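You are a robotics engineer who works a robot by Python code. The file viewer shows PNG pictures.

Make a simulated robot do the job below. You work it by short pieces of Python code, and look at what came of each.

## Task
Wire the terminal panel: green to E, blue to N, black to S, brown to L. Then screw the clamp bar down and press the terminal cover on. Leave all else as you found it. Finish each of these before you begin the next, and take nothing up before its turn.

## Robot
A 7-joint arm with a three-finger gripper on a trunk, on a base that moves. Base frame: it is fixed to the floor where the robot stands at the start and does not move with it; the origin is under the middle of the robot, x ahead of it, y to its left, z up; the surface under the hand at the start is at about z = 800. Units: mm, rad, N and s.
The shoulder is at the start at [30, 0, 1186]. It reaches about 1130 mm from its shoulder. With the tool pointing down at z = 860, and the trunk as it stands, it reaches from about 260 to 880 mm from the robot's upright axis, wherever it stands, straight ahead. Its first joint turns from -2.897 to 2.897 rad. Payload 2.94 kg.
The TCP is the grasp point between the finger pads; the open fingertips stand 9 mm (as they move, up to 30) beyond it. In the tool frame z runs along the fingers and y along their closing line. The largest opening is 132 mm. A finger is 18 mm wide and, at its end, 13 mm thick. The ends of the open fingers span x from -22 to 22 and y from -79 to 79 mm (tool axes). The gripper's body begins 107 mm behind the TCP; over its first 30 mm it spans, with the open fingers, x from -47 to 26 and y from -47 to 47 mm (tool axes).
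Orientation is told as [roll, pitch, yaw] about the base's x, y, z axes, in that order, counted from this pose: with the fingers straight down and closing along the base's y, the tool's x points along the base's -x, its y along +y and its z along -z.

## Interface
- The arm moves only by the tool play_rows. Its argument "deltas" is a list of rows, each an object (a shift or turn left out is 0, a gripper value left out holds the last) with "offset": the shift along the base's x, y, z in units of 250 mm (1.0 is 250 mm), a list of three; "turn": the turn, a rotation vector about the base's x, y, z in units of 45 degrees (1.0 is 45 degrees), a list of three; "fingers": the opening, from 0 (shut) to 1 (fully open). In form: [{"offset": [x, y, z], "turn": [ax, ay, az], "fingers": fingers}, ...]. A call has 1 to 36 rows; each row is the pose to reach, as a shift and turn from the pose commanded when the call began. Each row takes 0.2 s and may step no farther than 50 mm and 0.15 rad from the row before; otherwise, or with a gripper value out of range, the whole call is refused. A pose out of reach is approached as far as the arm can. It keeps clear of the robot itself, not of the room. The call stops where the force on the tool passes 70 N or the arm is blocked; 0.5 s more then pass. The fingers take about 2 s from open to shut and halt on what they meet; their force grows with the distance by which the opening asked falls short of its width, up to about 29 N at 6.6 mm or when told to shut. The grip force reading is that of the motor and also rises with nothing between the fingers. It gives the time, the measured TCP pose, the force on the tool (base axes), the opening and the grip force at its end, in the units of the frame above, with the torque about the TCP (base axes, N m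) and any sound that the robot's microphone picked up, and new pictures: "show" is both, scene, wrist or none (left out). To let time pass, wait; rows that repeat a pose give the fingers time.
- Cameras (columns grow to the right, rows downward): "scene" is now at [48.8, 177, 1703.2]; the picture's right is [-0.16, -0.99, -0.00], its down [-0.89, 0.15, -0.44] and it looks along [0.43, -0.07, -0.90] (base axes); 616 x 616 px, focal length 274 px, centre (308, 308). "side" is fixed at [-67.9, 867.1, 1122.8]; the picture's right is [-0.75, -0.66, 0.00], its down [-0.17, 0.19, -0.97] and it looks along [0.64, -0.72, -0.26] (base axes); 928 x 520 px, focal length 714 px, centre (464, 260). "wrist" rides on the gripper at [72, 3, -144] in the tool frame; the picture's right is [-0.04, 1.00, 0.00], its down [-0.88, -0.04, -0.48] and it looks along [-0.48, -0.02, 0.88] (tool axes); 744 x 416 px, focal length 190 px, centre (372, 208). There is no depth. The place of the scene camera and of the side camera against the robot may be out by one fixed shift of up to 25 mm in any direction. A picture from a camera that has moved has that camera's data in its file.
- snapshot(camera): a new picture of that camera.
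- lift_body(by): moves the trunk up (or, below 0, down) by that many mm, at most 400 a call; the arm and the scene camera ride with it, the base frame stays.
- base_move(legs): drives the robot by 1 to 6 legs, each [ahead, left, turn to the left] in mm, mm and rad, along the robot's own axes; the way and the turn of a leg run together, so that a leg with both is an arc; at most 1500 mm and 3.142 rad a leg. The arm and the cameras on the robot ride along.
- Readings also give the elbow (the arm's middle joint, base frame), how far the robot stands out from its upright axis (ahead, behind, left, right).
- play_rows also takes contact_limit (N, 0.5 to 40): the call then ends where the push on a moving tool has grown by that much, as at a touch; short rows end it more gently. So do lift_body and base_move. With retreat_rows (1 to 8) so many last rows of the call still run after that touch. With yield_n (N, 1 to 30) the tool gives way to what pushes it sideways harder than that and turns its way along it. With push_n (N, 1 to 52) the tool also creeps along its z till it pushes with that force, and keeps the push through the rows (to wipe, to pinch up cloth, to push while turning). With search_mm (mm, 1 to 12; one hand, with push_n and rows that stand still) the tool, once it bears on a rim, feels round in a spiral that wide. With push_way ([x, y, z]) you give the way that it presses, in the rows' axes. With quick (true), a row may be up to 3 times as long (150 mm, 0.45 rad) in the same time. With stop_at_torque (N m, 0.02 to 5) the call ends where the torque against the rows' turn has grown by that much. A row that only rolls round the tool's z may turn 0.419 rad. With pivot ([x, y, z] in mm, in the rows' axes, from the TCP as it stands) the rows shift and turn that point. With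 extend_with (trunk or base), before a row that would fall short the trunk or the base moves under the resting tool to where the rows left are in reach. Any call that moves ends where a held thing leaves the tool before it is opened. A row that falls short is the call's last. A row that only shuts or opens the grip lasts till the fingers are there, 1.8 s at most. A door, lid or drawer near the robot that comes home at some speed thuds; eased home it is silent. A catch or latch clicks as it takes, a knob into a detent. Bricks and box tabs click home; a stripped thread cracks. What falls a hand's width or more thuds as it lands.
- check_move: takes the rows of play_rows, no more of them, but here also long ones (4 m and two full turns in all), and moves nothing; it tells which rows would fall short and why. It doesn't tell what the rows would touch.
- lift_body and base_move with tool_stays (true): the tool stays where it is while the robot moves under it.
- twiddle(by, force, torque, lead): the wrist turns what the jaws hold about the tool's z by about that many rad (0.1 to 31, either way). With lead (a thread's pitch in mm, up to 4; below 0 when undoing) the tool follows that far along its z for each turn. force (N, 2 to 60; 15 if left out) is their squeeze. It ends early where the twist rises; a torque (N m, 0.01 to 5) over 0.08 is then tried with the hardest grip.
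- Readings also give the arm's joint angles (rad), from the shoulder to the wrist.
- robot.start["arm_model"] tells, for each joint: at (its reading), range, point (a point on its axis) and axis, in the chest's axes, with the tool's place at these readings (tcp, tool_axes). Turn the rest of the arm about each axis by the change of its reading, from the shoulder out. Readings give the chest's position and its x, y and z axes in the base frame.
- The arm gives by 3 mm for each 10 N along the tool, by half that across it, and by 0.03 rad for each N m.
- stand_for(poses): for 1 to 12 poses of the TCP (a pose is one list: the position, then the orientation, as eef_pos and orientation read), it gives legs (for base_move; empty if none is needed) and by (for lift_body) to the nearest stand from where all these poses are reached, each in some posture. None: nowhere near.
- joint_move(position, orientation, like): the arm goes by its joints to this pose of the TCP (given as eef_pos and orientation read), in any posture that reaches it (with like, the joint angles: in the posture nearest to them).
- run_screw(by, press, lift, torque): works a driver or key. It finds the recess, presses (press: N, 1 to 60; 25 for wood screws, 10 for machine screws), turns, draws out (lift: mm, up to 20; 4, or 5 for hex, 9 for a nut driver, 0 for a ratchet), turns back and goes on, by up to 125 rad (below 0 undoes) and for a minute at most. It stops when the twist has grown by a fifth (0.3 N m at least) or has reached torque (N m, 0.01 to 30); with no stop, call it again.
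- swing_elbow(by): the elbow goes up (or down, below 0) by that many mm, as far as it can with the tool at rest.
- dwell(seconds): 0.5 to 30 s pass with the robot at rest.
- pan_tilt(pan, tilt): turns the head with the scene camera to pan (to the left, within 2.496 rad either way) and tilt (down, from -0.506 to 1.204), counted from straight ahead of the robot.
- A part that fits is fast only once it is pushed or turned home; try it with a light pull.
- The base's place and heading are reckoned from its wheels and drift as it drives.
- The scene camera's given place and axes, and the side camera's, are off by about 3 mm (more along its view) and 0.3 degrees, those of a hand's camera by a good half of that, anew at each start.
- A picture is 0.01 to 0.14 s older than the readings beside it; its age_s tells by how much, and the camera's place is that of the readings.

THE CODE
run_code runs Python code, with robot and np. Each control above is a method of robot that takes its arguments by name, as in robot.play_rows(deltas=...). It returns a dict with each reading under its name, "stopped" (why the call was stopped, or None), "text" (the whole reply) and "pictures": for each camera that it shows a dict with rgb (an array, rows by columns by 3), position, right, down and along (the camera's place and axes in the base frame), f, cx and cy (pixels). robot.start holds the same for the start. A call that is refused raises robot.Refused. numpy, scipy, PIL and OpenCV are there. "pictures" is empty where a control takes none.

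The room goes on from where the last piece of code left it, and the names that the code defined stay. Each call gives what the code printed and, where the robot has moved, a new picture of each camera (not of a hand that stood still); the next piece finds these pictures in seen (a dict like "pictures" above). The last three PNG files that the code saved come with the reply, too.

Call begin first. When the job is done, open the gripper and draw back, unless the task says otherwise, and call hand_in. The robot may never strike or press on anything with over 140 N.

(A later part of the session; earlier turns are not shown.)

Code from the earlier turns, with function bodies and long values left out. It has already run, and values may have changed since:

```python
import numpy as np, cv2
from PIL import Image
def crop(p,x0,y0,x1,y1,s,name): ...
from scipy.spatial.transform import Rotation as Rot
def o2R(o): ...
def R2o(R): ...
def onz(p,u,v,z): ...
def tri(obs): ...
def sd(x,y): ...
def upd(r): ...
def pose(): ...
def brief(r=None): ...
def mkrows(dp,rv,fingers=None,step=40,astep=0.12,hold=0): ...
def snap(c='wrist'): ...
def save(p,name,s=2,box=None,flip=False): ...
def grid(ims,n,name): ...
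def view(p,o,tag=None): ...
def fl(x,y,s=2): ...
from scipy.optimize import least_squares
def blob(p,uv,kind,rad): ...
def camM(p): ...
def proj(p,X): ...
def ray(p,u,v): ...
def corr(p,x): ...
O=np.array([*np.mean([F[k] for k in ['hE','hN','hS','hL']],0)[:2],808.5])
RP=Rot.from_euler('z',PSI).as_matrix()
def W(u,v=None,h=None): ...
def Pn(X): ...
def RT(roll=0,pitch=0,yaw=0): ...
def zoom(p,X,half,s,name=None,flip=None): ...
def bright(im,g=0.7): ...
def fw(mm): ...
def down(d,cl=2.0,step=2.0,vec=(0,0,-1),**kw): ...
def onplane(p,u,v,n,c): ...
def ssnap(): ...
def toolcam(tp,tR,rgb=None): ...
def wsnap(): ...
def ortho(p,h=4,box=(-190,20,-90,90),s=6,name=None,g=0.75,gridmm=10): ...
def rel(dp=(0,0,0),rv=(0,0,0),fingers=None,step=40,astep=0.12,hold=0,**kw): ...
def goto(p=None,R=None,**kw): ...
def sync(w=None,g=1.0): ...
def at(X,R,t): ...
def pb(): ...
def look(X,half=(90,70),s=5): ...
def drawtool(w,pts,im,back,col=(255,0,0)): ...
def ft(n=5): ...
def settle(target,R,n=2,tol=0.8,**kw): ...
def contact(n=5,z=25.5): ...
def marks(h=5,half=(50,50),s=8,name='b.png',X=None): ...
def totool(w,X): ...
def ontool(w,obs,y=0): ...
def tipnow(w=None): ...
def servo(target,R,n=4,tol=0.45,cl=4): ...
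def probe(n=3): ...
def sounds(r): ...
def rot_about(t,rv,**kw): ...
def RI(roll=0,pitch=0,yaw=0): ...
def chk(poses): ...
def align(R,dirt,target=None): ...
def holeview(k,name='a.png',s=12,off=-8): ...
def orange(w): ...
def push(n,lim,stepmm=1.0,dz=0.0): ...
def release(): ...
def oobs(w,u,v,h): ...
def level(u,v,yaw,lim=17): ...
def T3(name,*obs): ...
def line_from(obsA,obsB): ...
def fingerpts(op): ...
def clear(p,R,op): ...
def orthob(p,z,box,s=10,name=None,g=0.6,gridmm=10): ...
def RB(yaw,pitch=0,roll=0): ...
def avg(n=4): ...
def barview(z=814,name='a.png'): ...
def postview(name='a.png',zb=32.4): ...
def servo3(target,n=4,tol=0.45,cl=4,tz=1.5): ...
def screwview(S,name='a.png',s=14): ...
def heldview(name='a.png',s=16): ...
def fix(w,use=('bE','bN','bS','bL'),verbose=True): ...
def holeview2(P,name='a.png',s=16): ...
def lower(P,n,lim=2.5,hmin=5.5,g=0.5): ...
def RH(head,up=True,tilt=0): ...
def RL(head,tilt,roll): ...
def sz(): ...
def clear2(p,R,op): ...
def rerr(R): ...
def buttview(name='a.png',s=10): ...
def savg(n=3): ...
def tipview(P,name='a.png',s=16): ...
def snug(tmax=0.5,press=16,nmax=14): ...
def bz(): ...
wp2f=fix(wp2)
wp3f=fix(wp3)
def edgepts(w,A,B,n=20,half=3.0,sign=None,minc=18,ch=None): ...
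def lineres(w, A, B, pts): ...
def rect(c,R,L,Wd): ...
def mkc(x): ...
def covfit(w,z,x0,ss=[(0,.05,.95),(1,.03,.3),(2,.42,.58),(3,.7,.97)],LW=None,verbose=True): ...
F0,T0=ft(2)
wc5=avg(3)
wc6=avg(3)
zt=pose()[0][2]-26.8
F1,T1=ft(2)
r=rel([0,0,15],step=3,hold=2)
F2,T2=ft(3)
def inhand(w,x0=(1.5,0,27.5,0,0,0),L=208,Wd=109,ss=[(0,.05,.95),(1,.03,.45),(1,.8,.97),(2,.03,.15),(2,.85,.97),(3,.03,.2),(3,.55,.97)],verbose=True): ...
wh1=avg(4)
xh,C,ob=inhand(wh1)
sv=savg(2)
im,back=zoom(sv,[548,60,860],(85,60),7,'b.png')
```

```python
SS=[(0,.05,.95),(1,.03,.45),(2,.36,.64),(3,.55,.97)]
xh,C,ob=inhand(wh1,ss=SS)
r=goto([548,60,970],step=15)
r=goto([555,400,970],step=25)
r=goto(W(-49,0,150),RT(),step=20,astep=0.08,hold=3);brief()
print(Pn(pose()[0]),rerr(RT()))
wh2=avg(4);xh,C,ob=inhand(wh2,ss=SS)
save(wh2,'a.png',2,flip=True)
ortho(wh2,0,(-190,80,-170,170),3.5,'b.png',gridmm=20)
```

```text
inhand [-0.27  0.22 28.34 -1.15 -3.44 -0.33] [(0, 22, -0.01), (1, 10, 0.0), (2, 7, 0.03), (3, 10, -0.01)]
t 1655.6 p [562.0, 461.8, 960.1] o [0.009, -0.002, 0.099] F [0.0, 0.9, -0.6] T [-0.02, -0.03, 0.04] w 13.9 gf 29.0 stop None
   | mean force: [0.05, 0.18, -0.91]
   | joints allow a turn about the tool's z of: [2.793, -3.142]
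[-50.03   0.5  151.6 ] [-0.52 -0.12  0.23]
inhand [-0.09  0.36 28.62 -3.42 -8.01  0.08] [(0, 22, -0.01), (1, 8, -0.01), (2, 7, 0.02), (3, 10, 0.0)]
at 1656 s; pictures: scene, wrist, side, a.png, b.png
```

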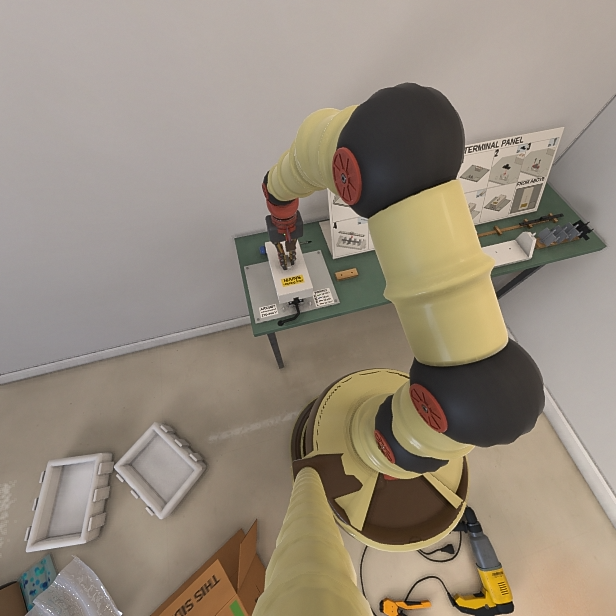

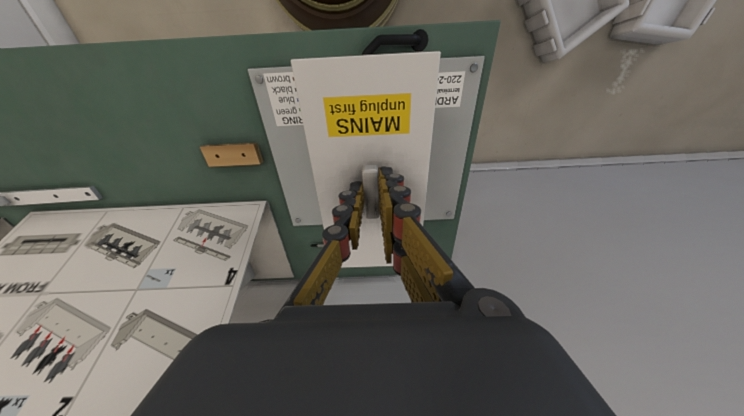

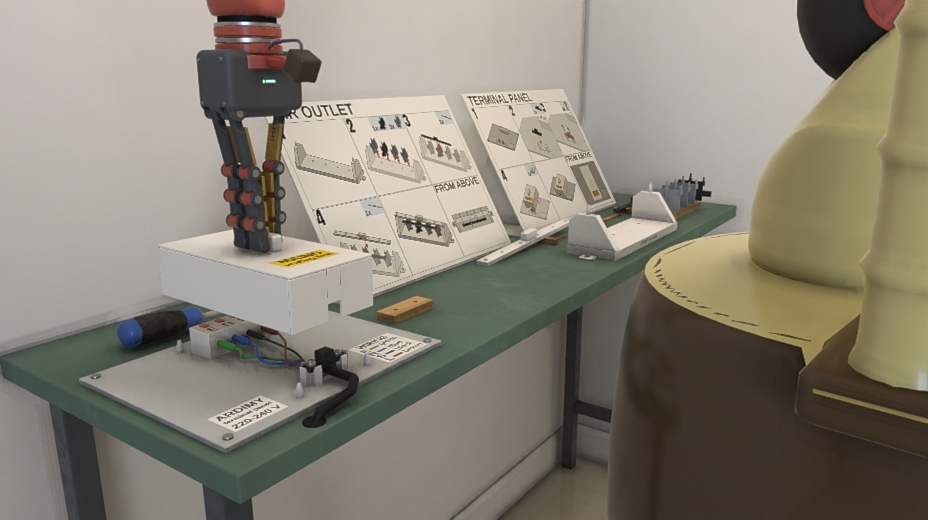

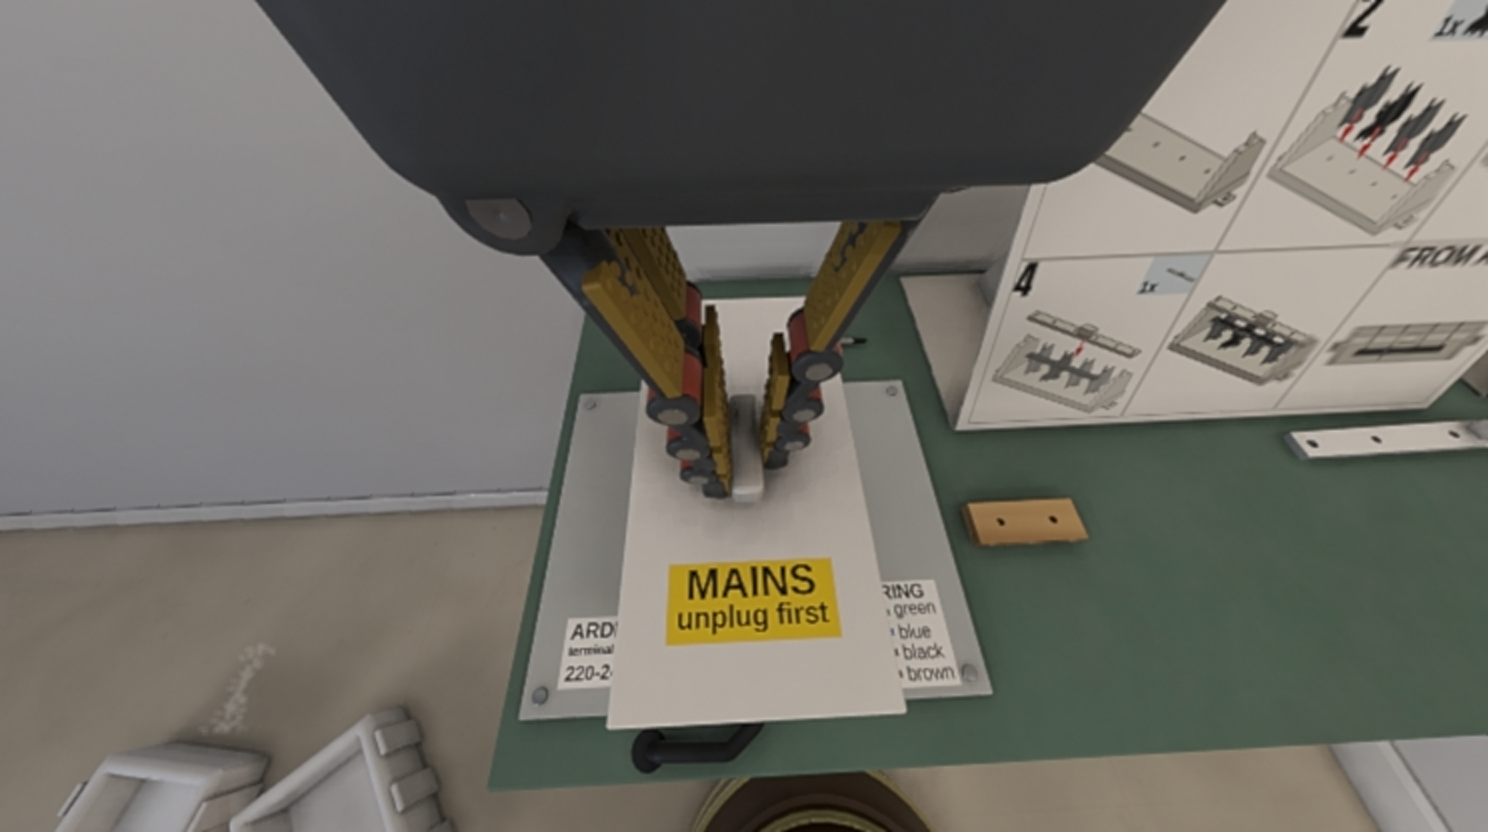

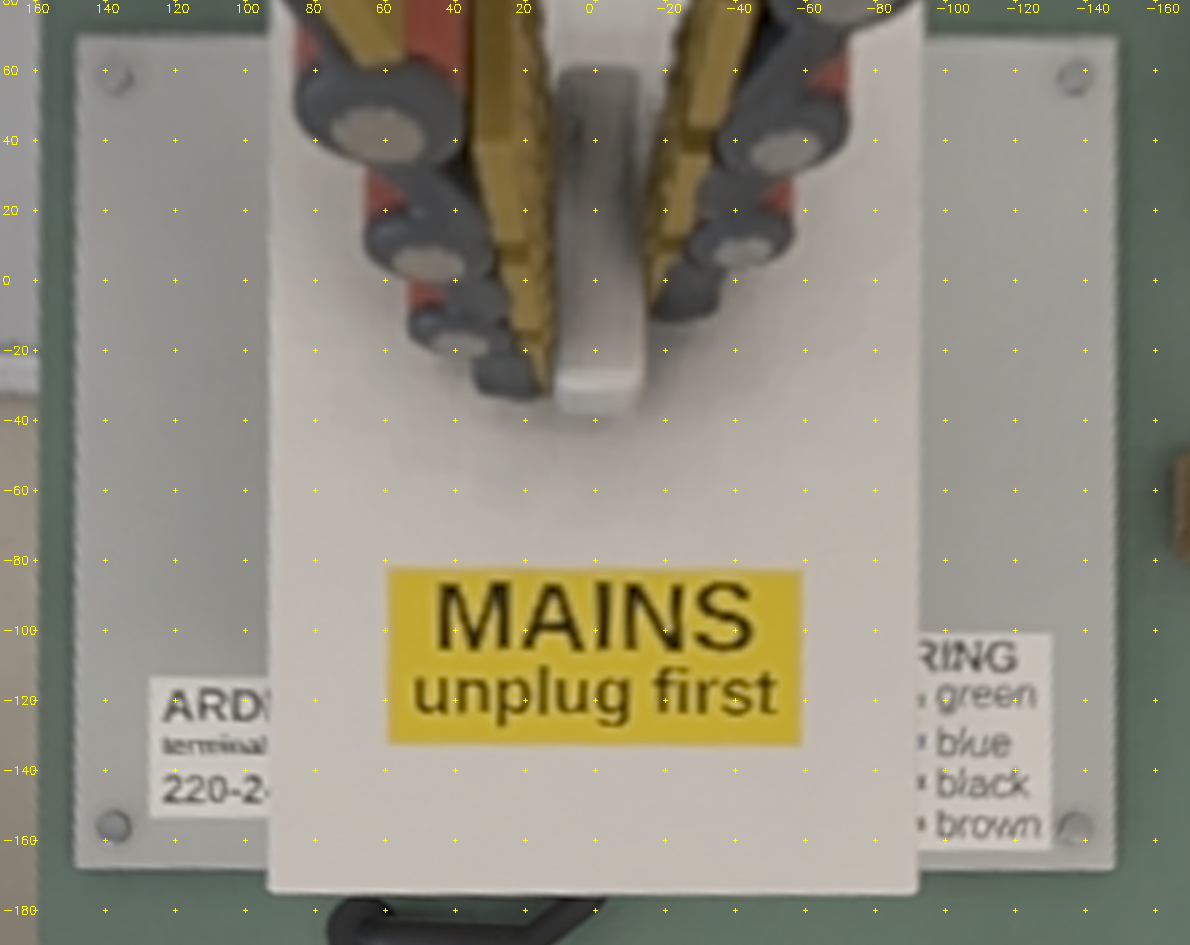

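```python
def prect(q): return [W(q[0],q[2],0),W(q[0],q[3],0),W(q[1],q[3],0),W(q[1],q[2],0)]  # front-left, front-right, rear-right, rear-left
q=np.array([-167.3,69.6,147.7,-147.7])
PS={'wp2':(wp2f,[(0,.03,.3),(0,.7,.97),(1,.05,.6),(2,.2,.8),(3,.4,.95)]),'wp3':(wp3f,[(1,.55,.95),(2,.03,.97),(3,.05,.45)])}
for nm,(w,ss) in PS.items():
    C=prect(q)
    for k,a,b in ss:
        A,B=C[k],C[(k+1)%4];pts=edgepts(w,A+(B-A)*a,A+(B-A)*b)
        X=np.array([Pn(onz(w,*p,O[2])) for p in pts]);j=0 if k in(0,2) else 1
        print(nm,k,len(pts),np.median(X[:,j]).round(2),X[:3,j].mean().round(2),X[-3:,j].mean().round(2))
def pfix(w,ss=[(0,.02,.16),(0,.84,.98),(1,.04,.96),(2,.02,.16),(2,.84,.98),(3,.04,.96)],verbose=True):
    C=prect(q);obs=[]
    for k,a,b in ss:
        A,B=C[k],C[(k+1)%4];pts=edgepts(w,A+(B-A)*a,A+(B-A)*b,n=10)
        if len(pts): obs.append((k,pts))
    def mk(x): return toolcam(w['tp']+x[:3],Rot.from_rotvec(x[3:]).as_matrix()@w['tR'],w['rgb'])
    def res(x):
        c=mk(x);return np.concatenate([lineres(c,C[k],C[(k+1)%4],p)/0.3 for k,p in obs]+[x[:3]/0.8,x[3:]/0.002])
    s=least_squares(res,np.zeros(6),loss='soft_l1',x_scale=[1,1,1,.002,.002,.002]);c=mk(s.x)
    if verbose: print('pfix d',s.x[:3]@RP,s.x[3:]*1e3,[(k,len(p),float(np.median(lineres(c,C[k],C[(k+1)%4],p)).round(2))) for k,p in obs],'tcp',Pn(c['tp']))
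    return c
HC=55.0
def covstate(w,verbose=True):
    c=pfix(w,verbose=verbose);x,C,ob=inhand(c,x0=(0,0.2,28.3,-2,-3,0),ss=SS,verbose=verbose)
    Rc=c['tR']@Rot.from_rotvec(x[3:]*1e-3).as_matrix()
    B=[Pn(p+Rc[:,2]*HC) for p in C];cen=np.mean(B,0)
    e=RP.T@Rot.from_matrix(Rc@RT().T).as_rotvec()
    if verbose: print('bottom centre',cen,'tilt deg',np.degrees(e),'corner h',[round(b[2],1) for b in B])
    return cen,e,c,C,Rc
_=covstate(wh2)
```

```text
wp2 0 18 -167.48 -167.97 -167.48
wp2 0 20 -167.35 -167.42 -167.3
wp2 1 20 -147.69 -147.66 -147.71
wp2 2 20 69.16 69.1 69.05
wp2 3 20 147.87 147.94 147.83
wp3 1 20 -147.78 -147.76 -147.79
wp3 2 20 69.48 69.54 69.46
wp3 3 20 148.18 148.19 148.18
pfix d [ 0.65  0.15 -1.44] [ 0.19 -1.76  1.7 ] [(0, 10, -0.03), (0, 10, -0.0), (1, 10, 0.09), (2, 10, -0.05), (2, 10, -0.03), (3, 10, 0.07)] tcp [-49.38   0.64 150.16]
inhand [-0.09  0.36 28.62 -3.27 -8.04 -0.15] [(0, 22, -0.02), (1, 8, 0.01), (2, 7, 0.03), (3, 9, -0.07)]
bottom centre [-48.53   1.93  66.55] tilt deg [ 0.7  -0.68 -0.12] corner h [np.float64(66.0), np.float64(64.6), np.float64(67.1), np.float64(68.4)]
at 1656 s; pictures: none, as the robot has not moved
```

```python
def covmove(h,g=1.0,gr=1.0,state=None,**kw):
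    cen,e,c,C,Rc=state or covstate(avg(3),verbose=False)
    rv=-RP@e*gr
    pb_=W(cen);tp=c['tp']
    newtp=W(cen[0]+g*(-49.05-cen[0]),cen[1]+g*(0.05-cen[1]),h)-Rot.from_rotvec(rv).as_matrix()@(pb_-tp)
    return rel(newtp-tp,rv,hold=2,**kw)
r=covmove(45,gr=0.8,step=5,contact_limit=4);print(r['stopped'])
s1=covstate(avg(4))
r=covmove(24,gr=0.7,state=s1,step=3,contact_limit=4);print(r['stopped'])
wh3=avg(4);s2=covstate(wh3)
print(ft(2))
sv=savg(3);im,back=zoom(sv,W(-49,0,30),(130,90),5)
cen,e,c,C,Rc=s2
drawtool(sv,C+[p+Rc[:,2]*HC for p in C],im,back);drawtool(sv,[W(u,v,15) for u in(-145.6,47.4) for v in(47,-47)],im,back,(0,0,255));Image.fromarray(im).save('a.png')
```

```text
None
pfix d [ 0.22 -0.73 -1.44] [ 2.54 -1.86  0.61] [(0, 10, -0.07), (0, 10, 0.02), (1, 10, 0.08), (2, 10, 0.01), (2, 10, -0.1), (3, 10, 0.1)] tcp [-49.6   -1.06 127.86]
inhand [-0.06  0.35 28.69 -1.78 -8.66 -0.08] [(0, 22, -0.0), (1, 6, -0.0), (2, 7, 0.03), (3, 10, -0.03)]
bottom centre [-49.38  -1.34  44.17] tilt deg [-0.39 -0.27  0.33] corner h [np.float64(43.3), np.float64(44.1), np.float64(45.0), np.float64(44.3)]
None
pfix d [ 0.09  0.19 -0.7 ] [-1.12 -0.25  0.14] [(0, 10, -0.0), (0, 10, -0.03), (1, 10, 0.08), (2, 10, -0.06), (2, 10, 0.0), (3, 10, 0.06)] tcp [-47.63   0.65 107.1 ]
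inhand [  0.38   0.33  28.42  -5.66 -11.49  -2.  ] [(0, 22, 0.02), (1, 8, -0.03), (2, 7, 0.01), (3, 9, -0.04)]
bottom centre [-47.78   1.03  23.68] tilt deg [ 0.14 -0.38 -0.05] corner h [np.float64(23.1), np.float64(22.9), np.float64(24.2), np.float64(24.5)]
(array([-0.11, -0.33, -1.29]), array([0.  , 0.02, 0.02]))
at 1660 s; pictures: scene, wrist, side, a.png
```

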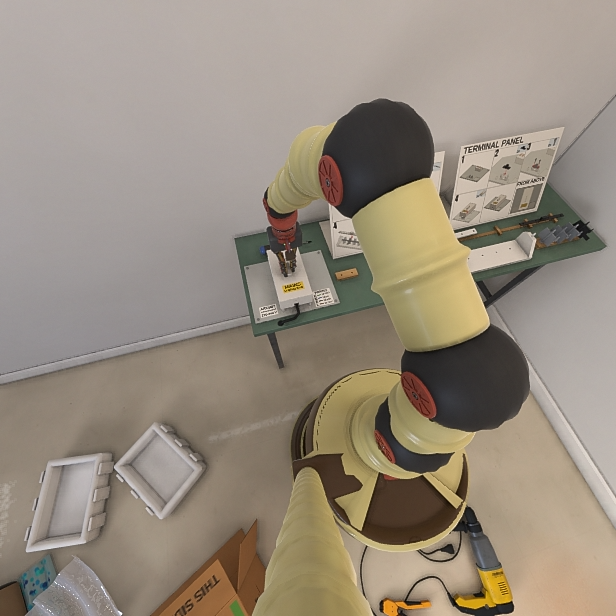

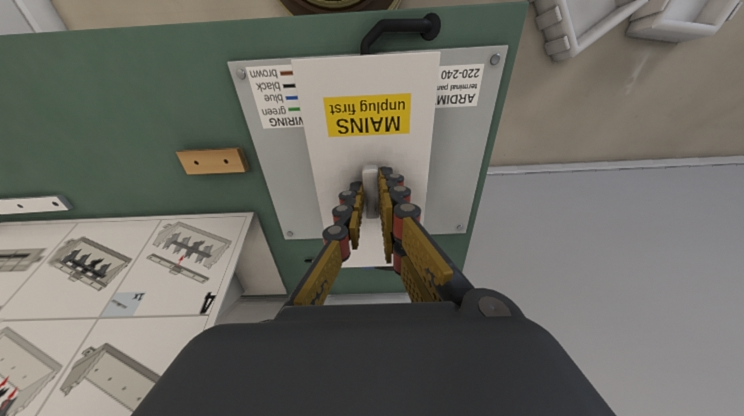

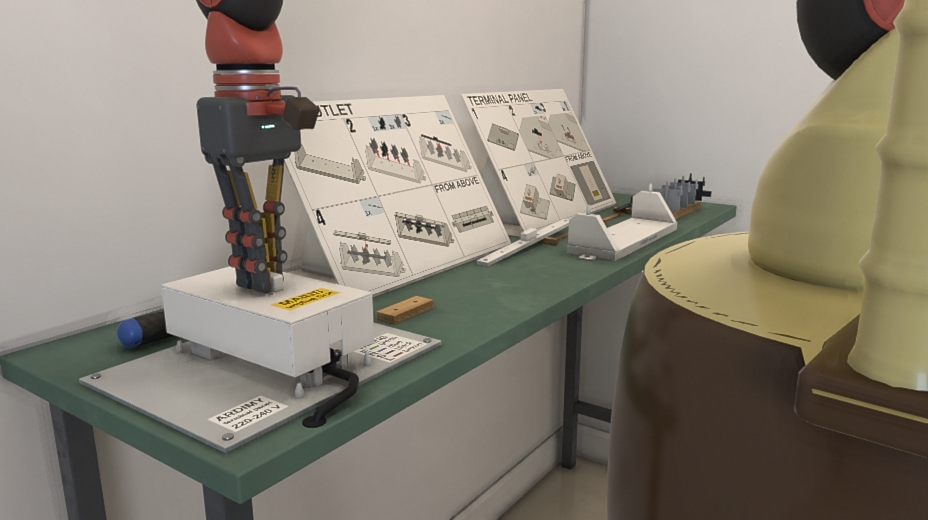

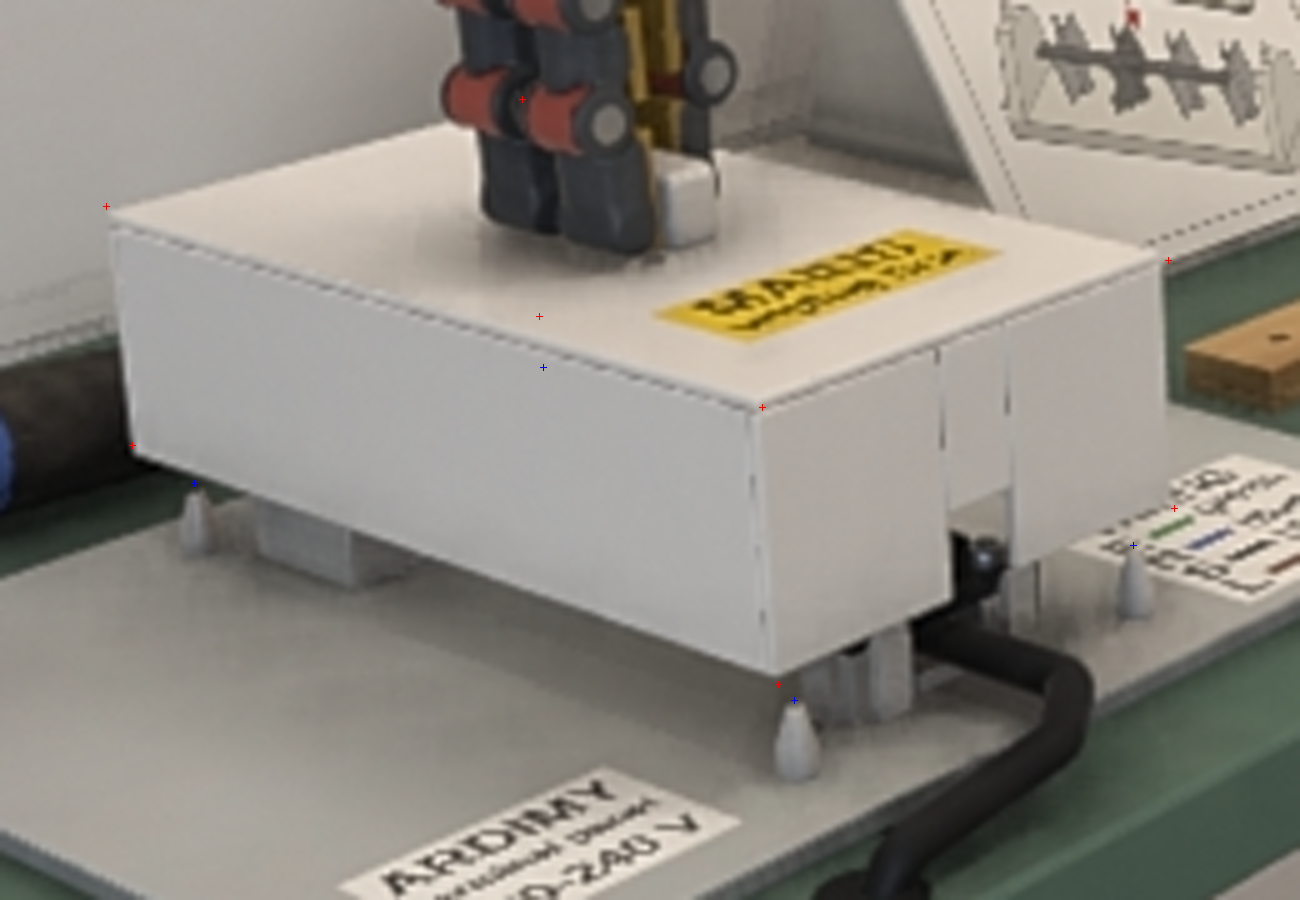

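```python
HC=54.0
def covstate(w,verbose=True):
    c=pfix(w,verbose=False);x,C,ob=inhand(c,x0=(1,0.2,27.0,0,0,0),L=206.5,Wd=108.1,ss=SS,verbose=verbose)
    rr=x[3:]*1e-3*[0.3,0.3,1]
    Rc=c['tR']@Rot.from_rotvec(rr).as_matrix();top=np.mean(C,0);C=rect(top,Rc,206.5,108.1)
    B=[Pn(p+Rc[:,2]*HC) for p in C];cen=np.mean(B,0)
    e=RP.T@Rot.from_matrix(Rc@RT().T).as_rotvec()
    if verbose: print('tcp',Pn(c['tp']),'bottom centre',cen,'tilt deg',np.degrees(e),'corner h',np.round([b[2] for b in B],1))
    return cen,e,c,C,Rc
def covshow(s,name):
    sv=savg(3);im,back=zoom(sv,W(-49,0,30),(130,90),5)
    cen,e,c,C,Rc=s
    drawtool(sv,C+[p+Rc[:,2]*HC for p in C],im,back);drawtool(sv,[W(u,v,15) for u in(-145.6,47.4) for v in(47,-47)],im,back,(0,0,255));Image.fromarray(im).save(name)
s2=covstate(wh3)
r=covmove(17.5,g=0.7,gr=0.5,state=s2,step=1.5,contact_limit=3);print(r['stopped'])
s3=covstate(avg(4));print(ft(2))
covshow(s3,'a.png')
```

```text
inhand [ 0.84  0.38 27.06 -4.82 -9.81 -2.07] [(0, 22, 0.03), (1, 8, -0.02), (2, 7, 0.01), (3, 9, -0.05)]
tcp [-47.63   0.65 107.1 ] bottom centre [-48.7    0.86  26.05] tilt deg [-0.1   0.11 -0.05] corner h [26.2 26.3 25.9 25.8]
None
inhand [  2.1    0.41  26.55  -5.79 -17.36  -1.65] [(0, 14, 0.0), (1, 9, -0.02), (2, 7, 0.04), (3, 10, -0.02)]
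tcp [-47.86   0.12  99.69] bottom centre [-50.04   0.39  19.14] tilt deg [-0.07 -0.04 -0.05] corner h [19.  19.1 19.3 19.1]
(array([-0.17, -0.08, -1.14]), array([0.01, 0.  , 0.  ]))
at 1663 s; pictures: scene, wrist, side, a.png
```

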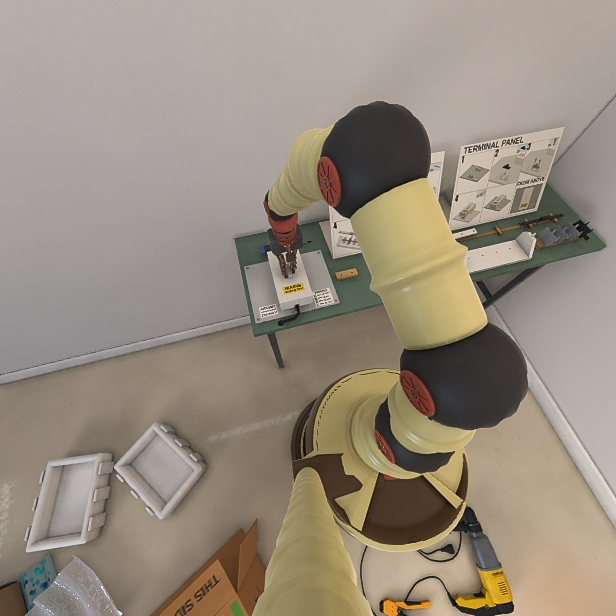

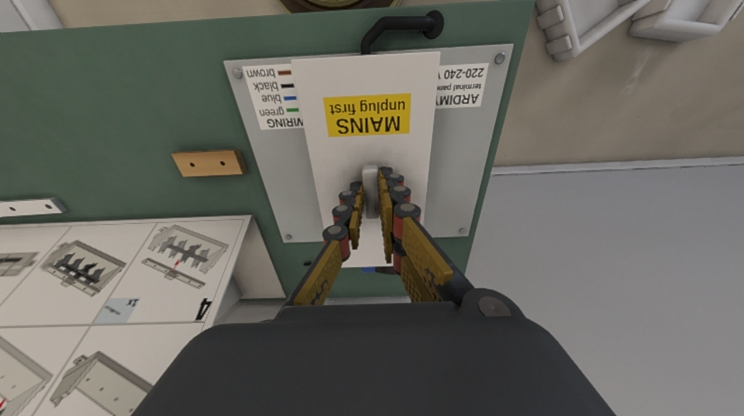

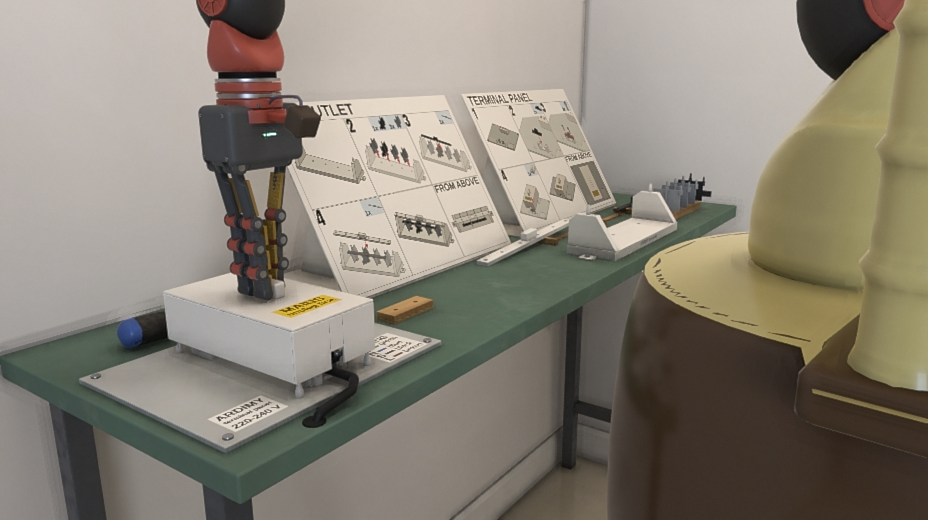

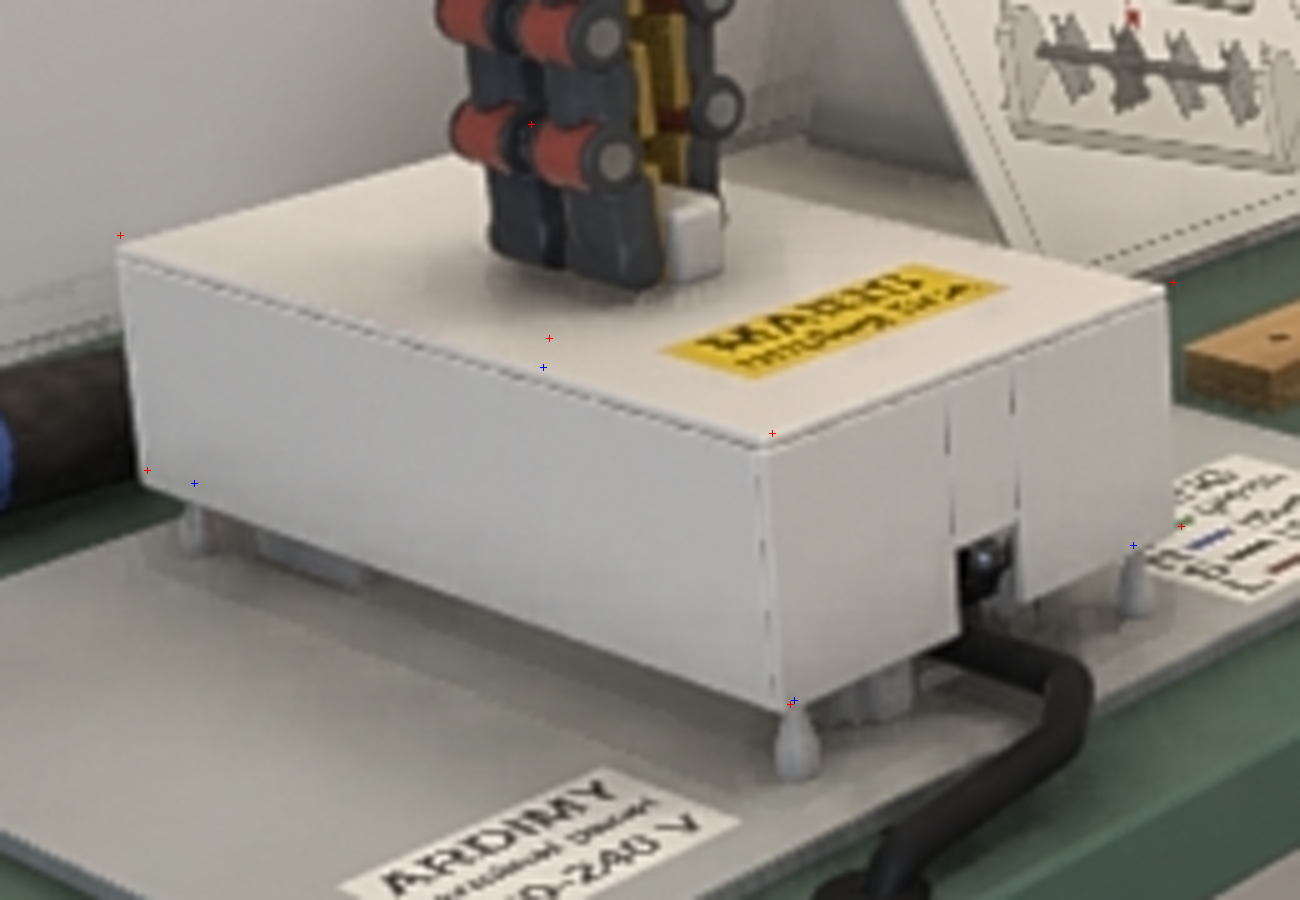

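```python
r=rel([0,0,-8],step=1.0,contact_limit=4,hold=1);brief();print(Pn(pose()[0]))
contact(2,z=81)
if not r['stopped']:
    r=rel([0,0,-12],step=0.8,contact_limit=5);brief();print(Pn(pose()[0]))
    contact(2,z=81)
s4=covstate(avg(4))
covshow(s4,'a.png')
```

```text
t 1665.1 p [562.8, 460.3, 900.6] o [-0.002, 0.005, 0.1] F [0.6, -0.7, -1.8] T [0.0, 0.01, -0.01] w 13.9 gf 29.1 stop None
   | joints allow a turn about the tool's z of: [2.793, -3.142]
[-49.39  -1.08  92.1 ]
P [-49.38  -0.98  92.1 ] Ftool [ 0.05 -0.07  1.09] Ttool [ -8.43 -15.93  -5.01] contact x,y 18.5 -13.1
t 1669.3 p [561.2, 459.7, 893.7] o [-0.002, 0.004, 0.103] F [-2.6, 0.1, -0.8] T [0.09, -0.37, -0.03] w 13.9 gf 29.2 stop stopped in row 13: the force on the tool changed by as much as was asked; the commanded pose now lies on the row's line, as far along as the tool got
   | joints allow a turn about the tool's z of: [2.793, -3.142]
   | heard: snap
   | stopped in row 13: the force on the tool changed by as much as was asked; the commanded pose now lies on the row's line, as far along as the tool got
[-51.04  -1.51  85.2 ]
P [-50.94  -1.52  85.2 ] Ftool [3.1  0.72 0.14] Ttool [ -97.44   29.77 -135.9 ] contact x,y nan nan
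inhand [  0.23   0.22  27.08  -8.78 -10.66   1.42] [(0, 22, -0.0), (1, 9, -0.02), (2, 7, 0.02), (3, 10, -0.03)]
tcp [-48.71  -0.18  83.28] bottom centre [-49.34  -0.08   2.2 ] tilt deg [-0.03  0.22 -0.22] corner h [2.6 2.6 1.8 1.8]
at 1670 s; pictures: scene, wrist, side, a.png
```

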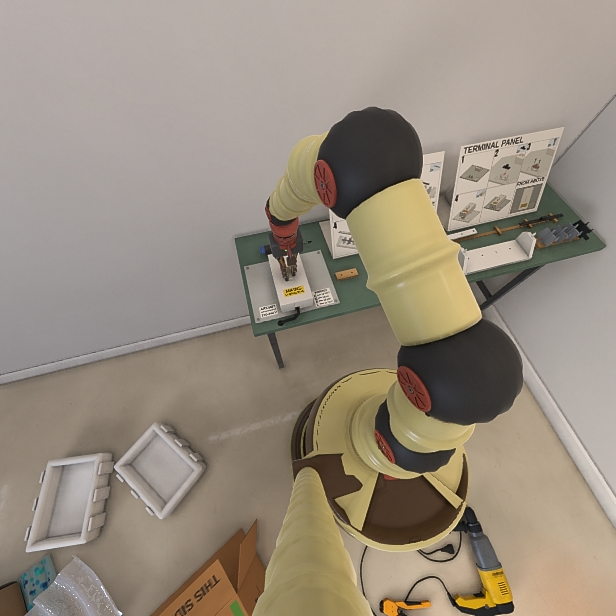

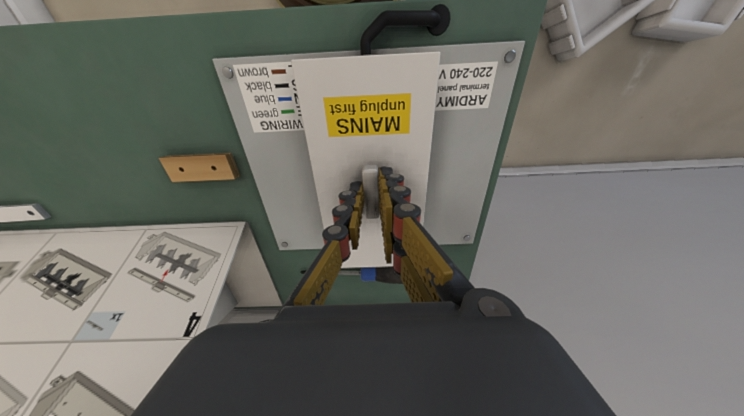

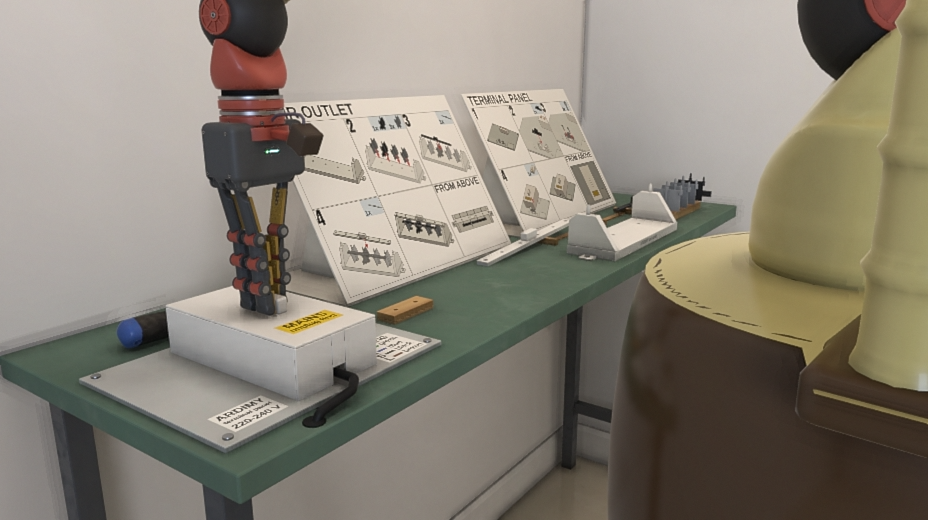

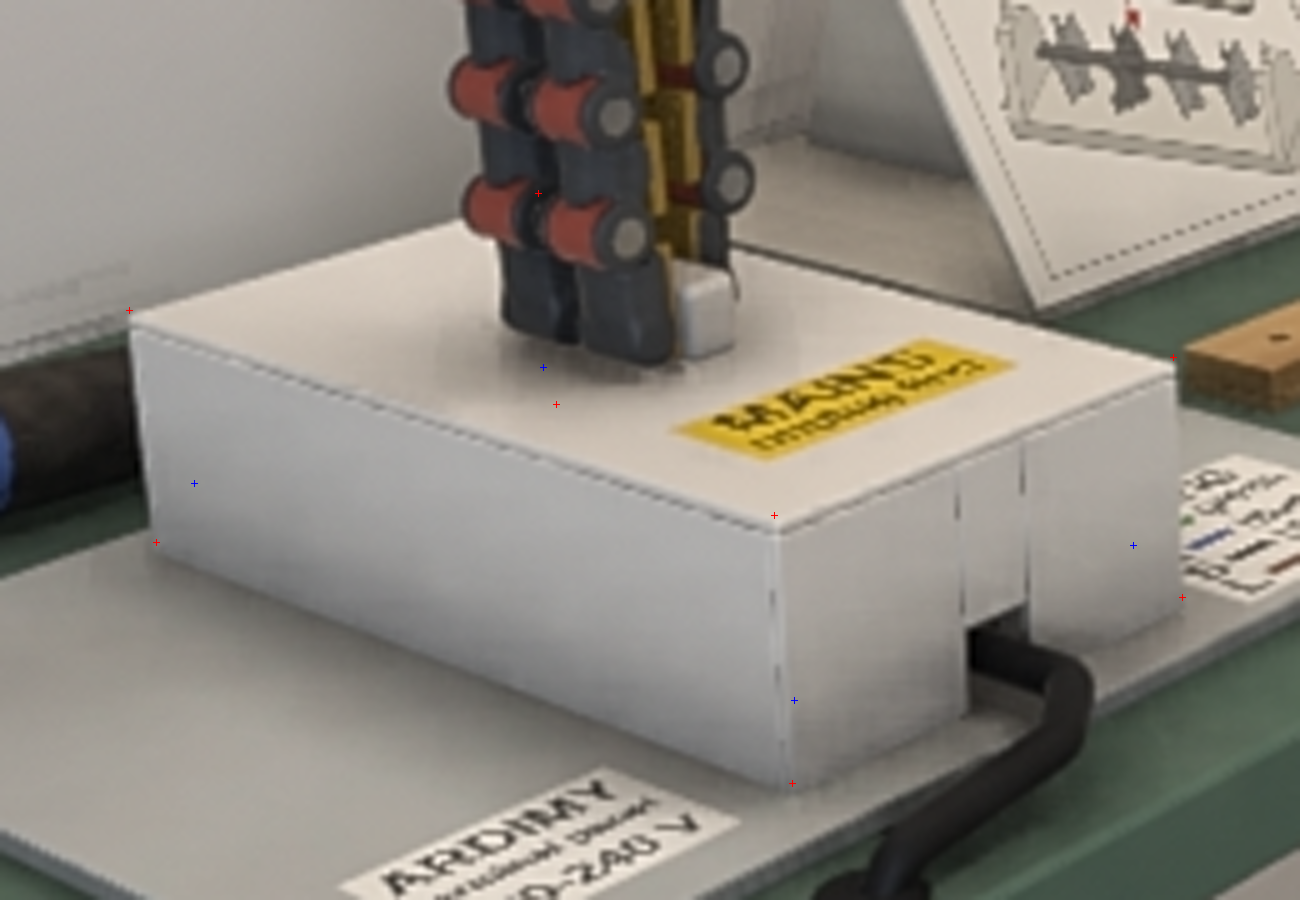

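```python
z0=pose()[0][2]
r=rel(hold=10,push_n=20);brief();print(Pn(pose()[0]))
f=contact(2,z=81)
s5=covstate(avg(3))
# ease off
for i in range(6):
    Fz=ft(1)[0][2]
    if Fz<1.0: break
    r=rel([0,0,min(4,max(0.8,(Fz+1)*0.3))],step=1,hold=2)
print('eased',ft(2),Pn(pose()[0]))
# light pull
for i in range(6):
    r=rel([0,0,0.8],step=0.4,hold=2);Fm=ft(2)[0];print(Fm,Pn(pose()[0]),sounds(r))
    if Fm[2]<-4: break
s6=covstate(avg(3));covshow(s6,'a.png')
```

```text
t 1672.8 p [561.4, 459.7, 893.7] o [-0.001, 0.011, 0.101] F [-10.2, -1.6, 18.2] T [0.0, 0.4, 0.08] w 13.9 gf 28.7 stop None
   | mean force: [-9.49, -1.33, 17.8]
   | joints allow a turn about the tool's z of: [2.793, -3.142]
[-50.84  -1.53  85.2 ]
P [-50.84  -1.53  85.1 ] Ftool [ 10.22  -0.85 -17.82] Ttool [-52.67  29.72 -55.61] contact x,y -44.8 6.8
inhand [  0.22   0.15  27.03 -12.71 -13.45   1.23] [(0, 22, -0.01), (1, 9, -0.0), (2, 7, 0.01), (3, 10, -0.02)]
tcp [-48.66  -0.49  83.21] bottom centre [-49.48  -0.25   2.18] tilt deg [ 0.14  0.34 -0.16] corner h [2.9 2.7 1.4 1.7]
!! off by [ 0.    0.   -7.62]
!! off by [ 0.    0.   -8.52]
eased (array([-3.46,  0.41, -0.77]), array([0.  , 0.34, 0.01])) [-50.84  -1.53  85.1 ]
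!! off by [ 0.    0.   -9.32]
[-3.04 -2.51 -2.65] [-50.84  -1.53  85.1 ] None
!! off by [  0.     0.   -10.12]
[-2.91 -2.69 -2.6 ] [-50.83  -1.43  85.1 ] None
!! off by [  0.     0.   -10.92]
[-2.57  0.47 -6.03] [-50.84  -1.53  85.1 ] None
inhand [  0.24   0.15  27.02 -14.19 -13.89   1.27] [(0, 22, -0.02), (1, 9, -0.01), (2, 7, 0.03), (3, 10, -0.03)]
tcp [-48.53  -0.45  83.22] bottom centre [-49.45  -0.3    2.21] tilt deg [ 0.09  0.4  -0.21] corner h [3.  2.9 1.4 1.6]
at 1686 s; pictures: scene, wrist, side, a.png
```

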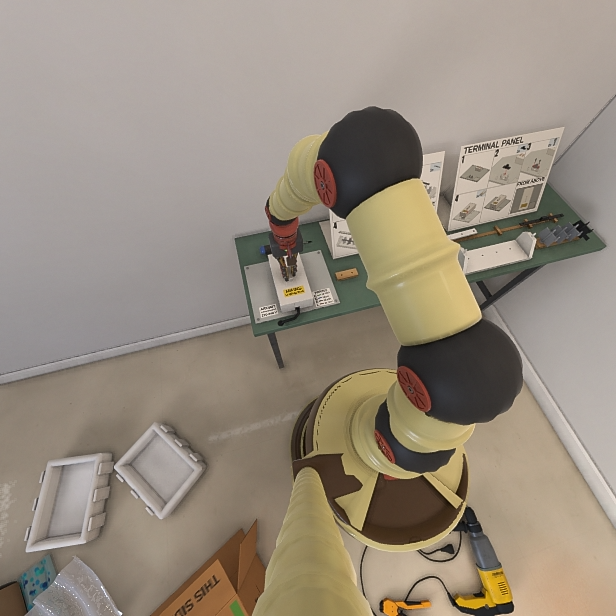

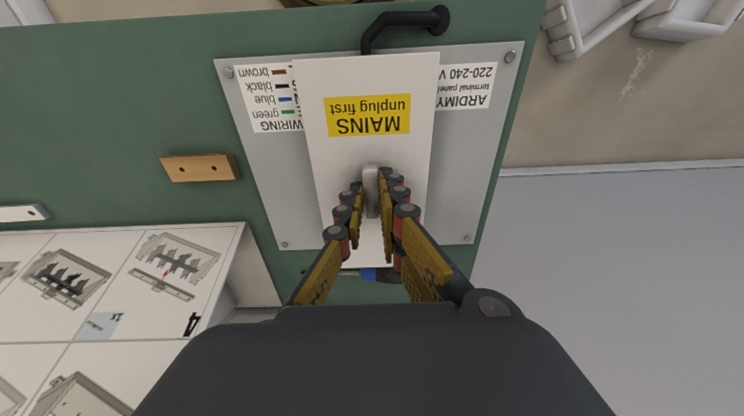

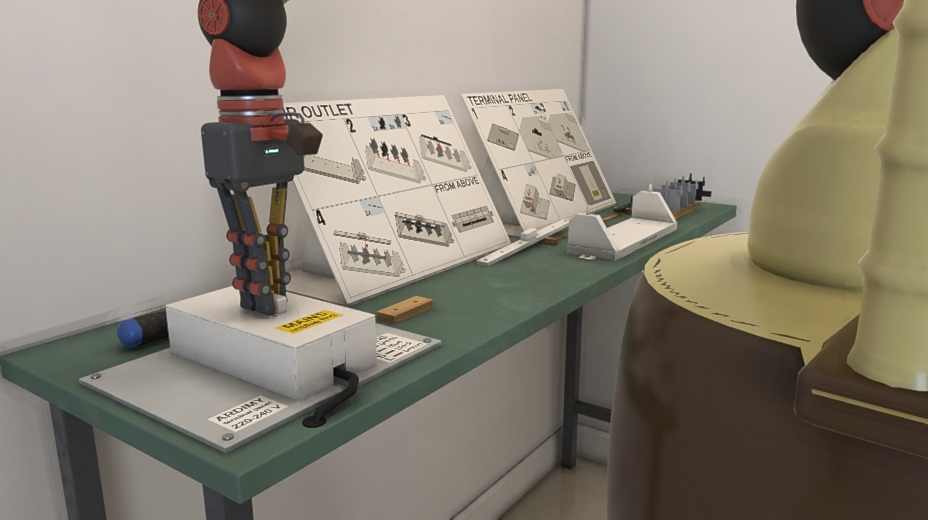

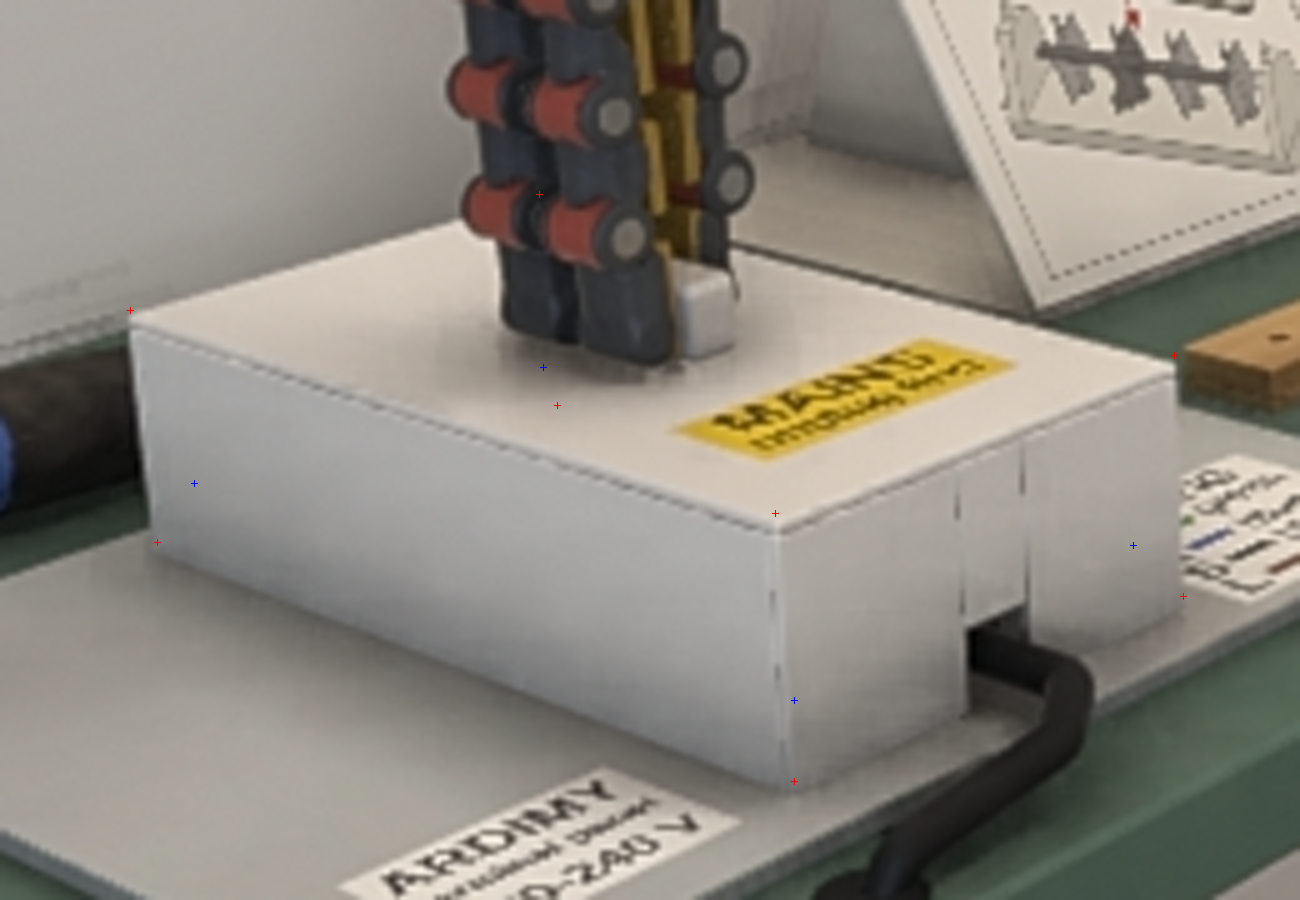

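```python
sync()
r=rel([0,0,-1.6],step=0.8,hold=2);print(ft(1))
r=rel([0,0,0.8],fingers=0.2,hold=4);brief()
r=rel([0,0,2],fingers=0.35,hold=3);brief()
sync()
r=rel([0,0,60],step=6,contact_limit=6);brief()
r=goto(W(-30,0,190),RT(),fingers=1.0,hold=8);brief()
wf=avg(4);save(wf,'a.png',2,flip=True)
c=pfix(wf)
ortho(c,54,(-170,80,-110,110),4,'b.png',gridmm=20)
sv=savg(4);im,back=zoom(sv,W(-49,0,20),(170,110),4,'c.png')
```

```text
(array([-4.01,  0.03, -4.57]), array([-0.01,  0.48,  0.07]))
t 1689.8 p [564.1, 461.1, 892.4] o [-0.002, 0.013, 0.101] F [0.4, 0.5, 0.1] T [-0.02, 0.01, 0.0] w 26.3 gf 0.0 stop None
   | mean force: [0.0, -0.16, -0.1]
   | joints allow a turn about the tool's z of: [2.793, -3.142]
t 1690.7 p [562.5, 459.4, 894.6] o [0.004, 0.012, 0.101] F [-0.1, 0.5, -1.1] T [0.03, 0.0, 0.01] w 46.3 gf 0.0 stop None
   | mean force: [-0.17, 0.01, -0.29]
   | joints allow a turn about the tool's z of: [2.793, -3.142]
t 1693.5 p [562.3, 459.4, 956.4] o [0.006, 0.01, 0.101] F [0.5, 0.7, 0.1] T [0.0, -0.05, 0.01] w 46.3 gf 0.1 stop None
   | joints allow a turn about the tool's z of: [2.793, -3.142]
t 1695.6 p [583.0, 465.3, 999.0] o [-0.004, 0.001, 0.1] F [0.1, 0.0, 0.2] T [-0.01, -0.03, 0.0] w 132.1 gf 0.1 stop None
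   | mean force: [0.07, -0.15, 0.15]
   | joints allow a turn about the tool's z of: [2.793, -3.142]
pfix d [ 0.28 -0.06 -1.41] [-0.21 -1.8   1.45] [(0, 10, -0.03), (0, 10, -0.04), (1, 10, 0.09), (2, 10, -0.07), (2, 10, -0.04), (3, 10, 0.14)] tcp [-28.5    1.76 189.09]
at 1696 s; pictures: scene, wrist, side, a.png, b.png, c.png
```

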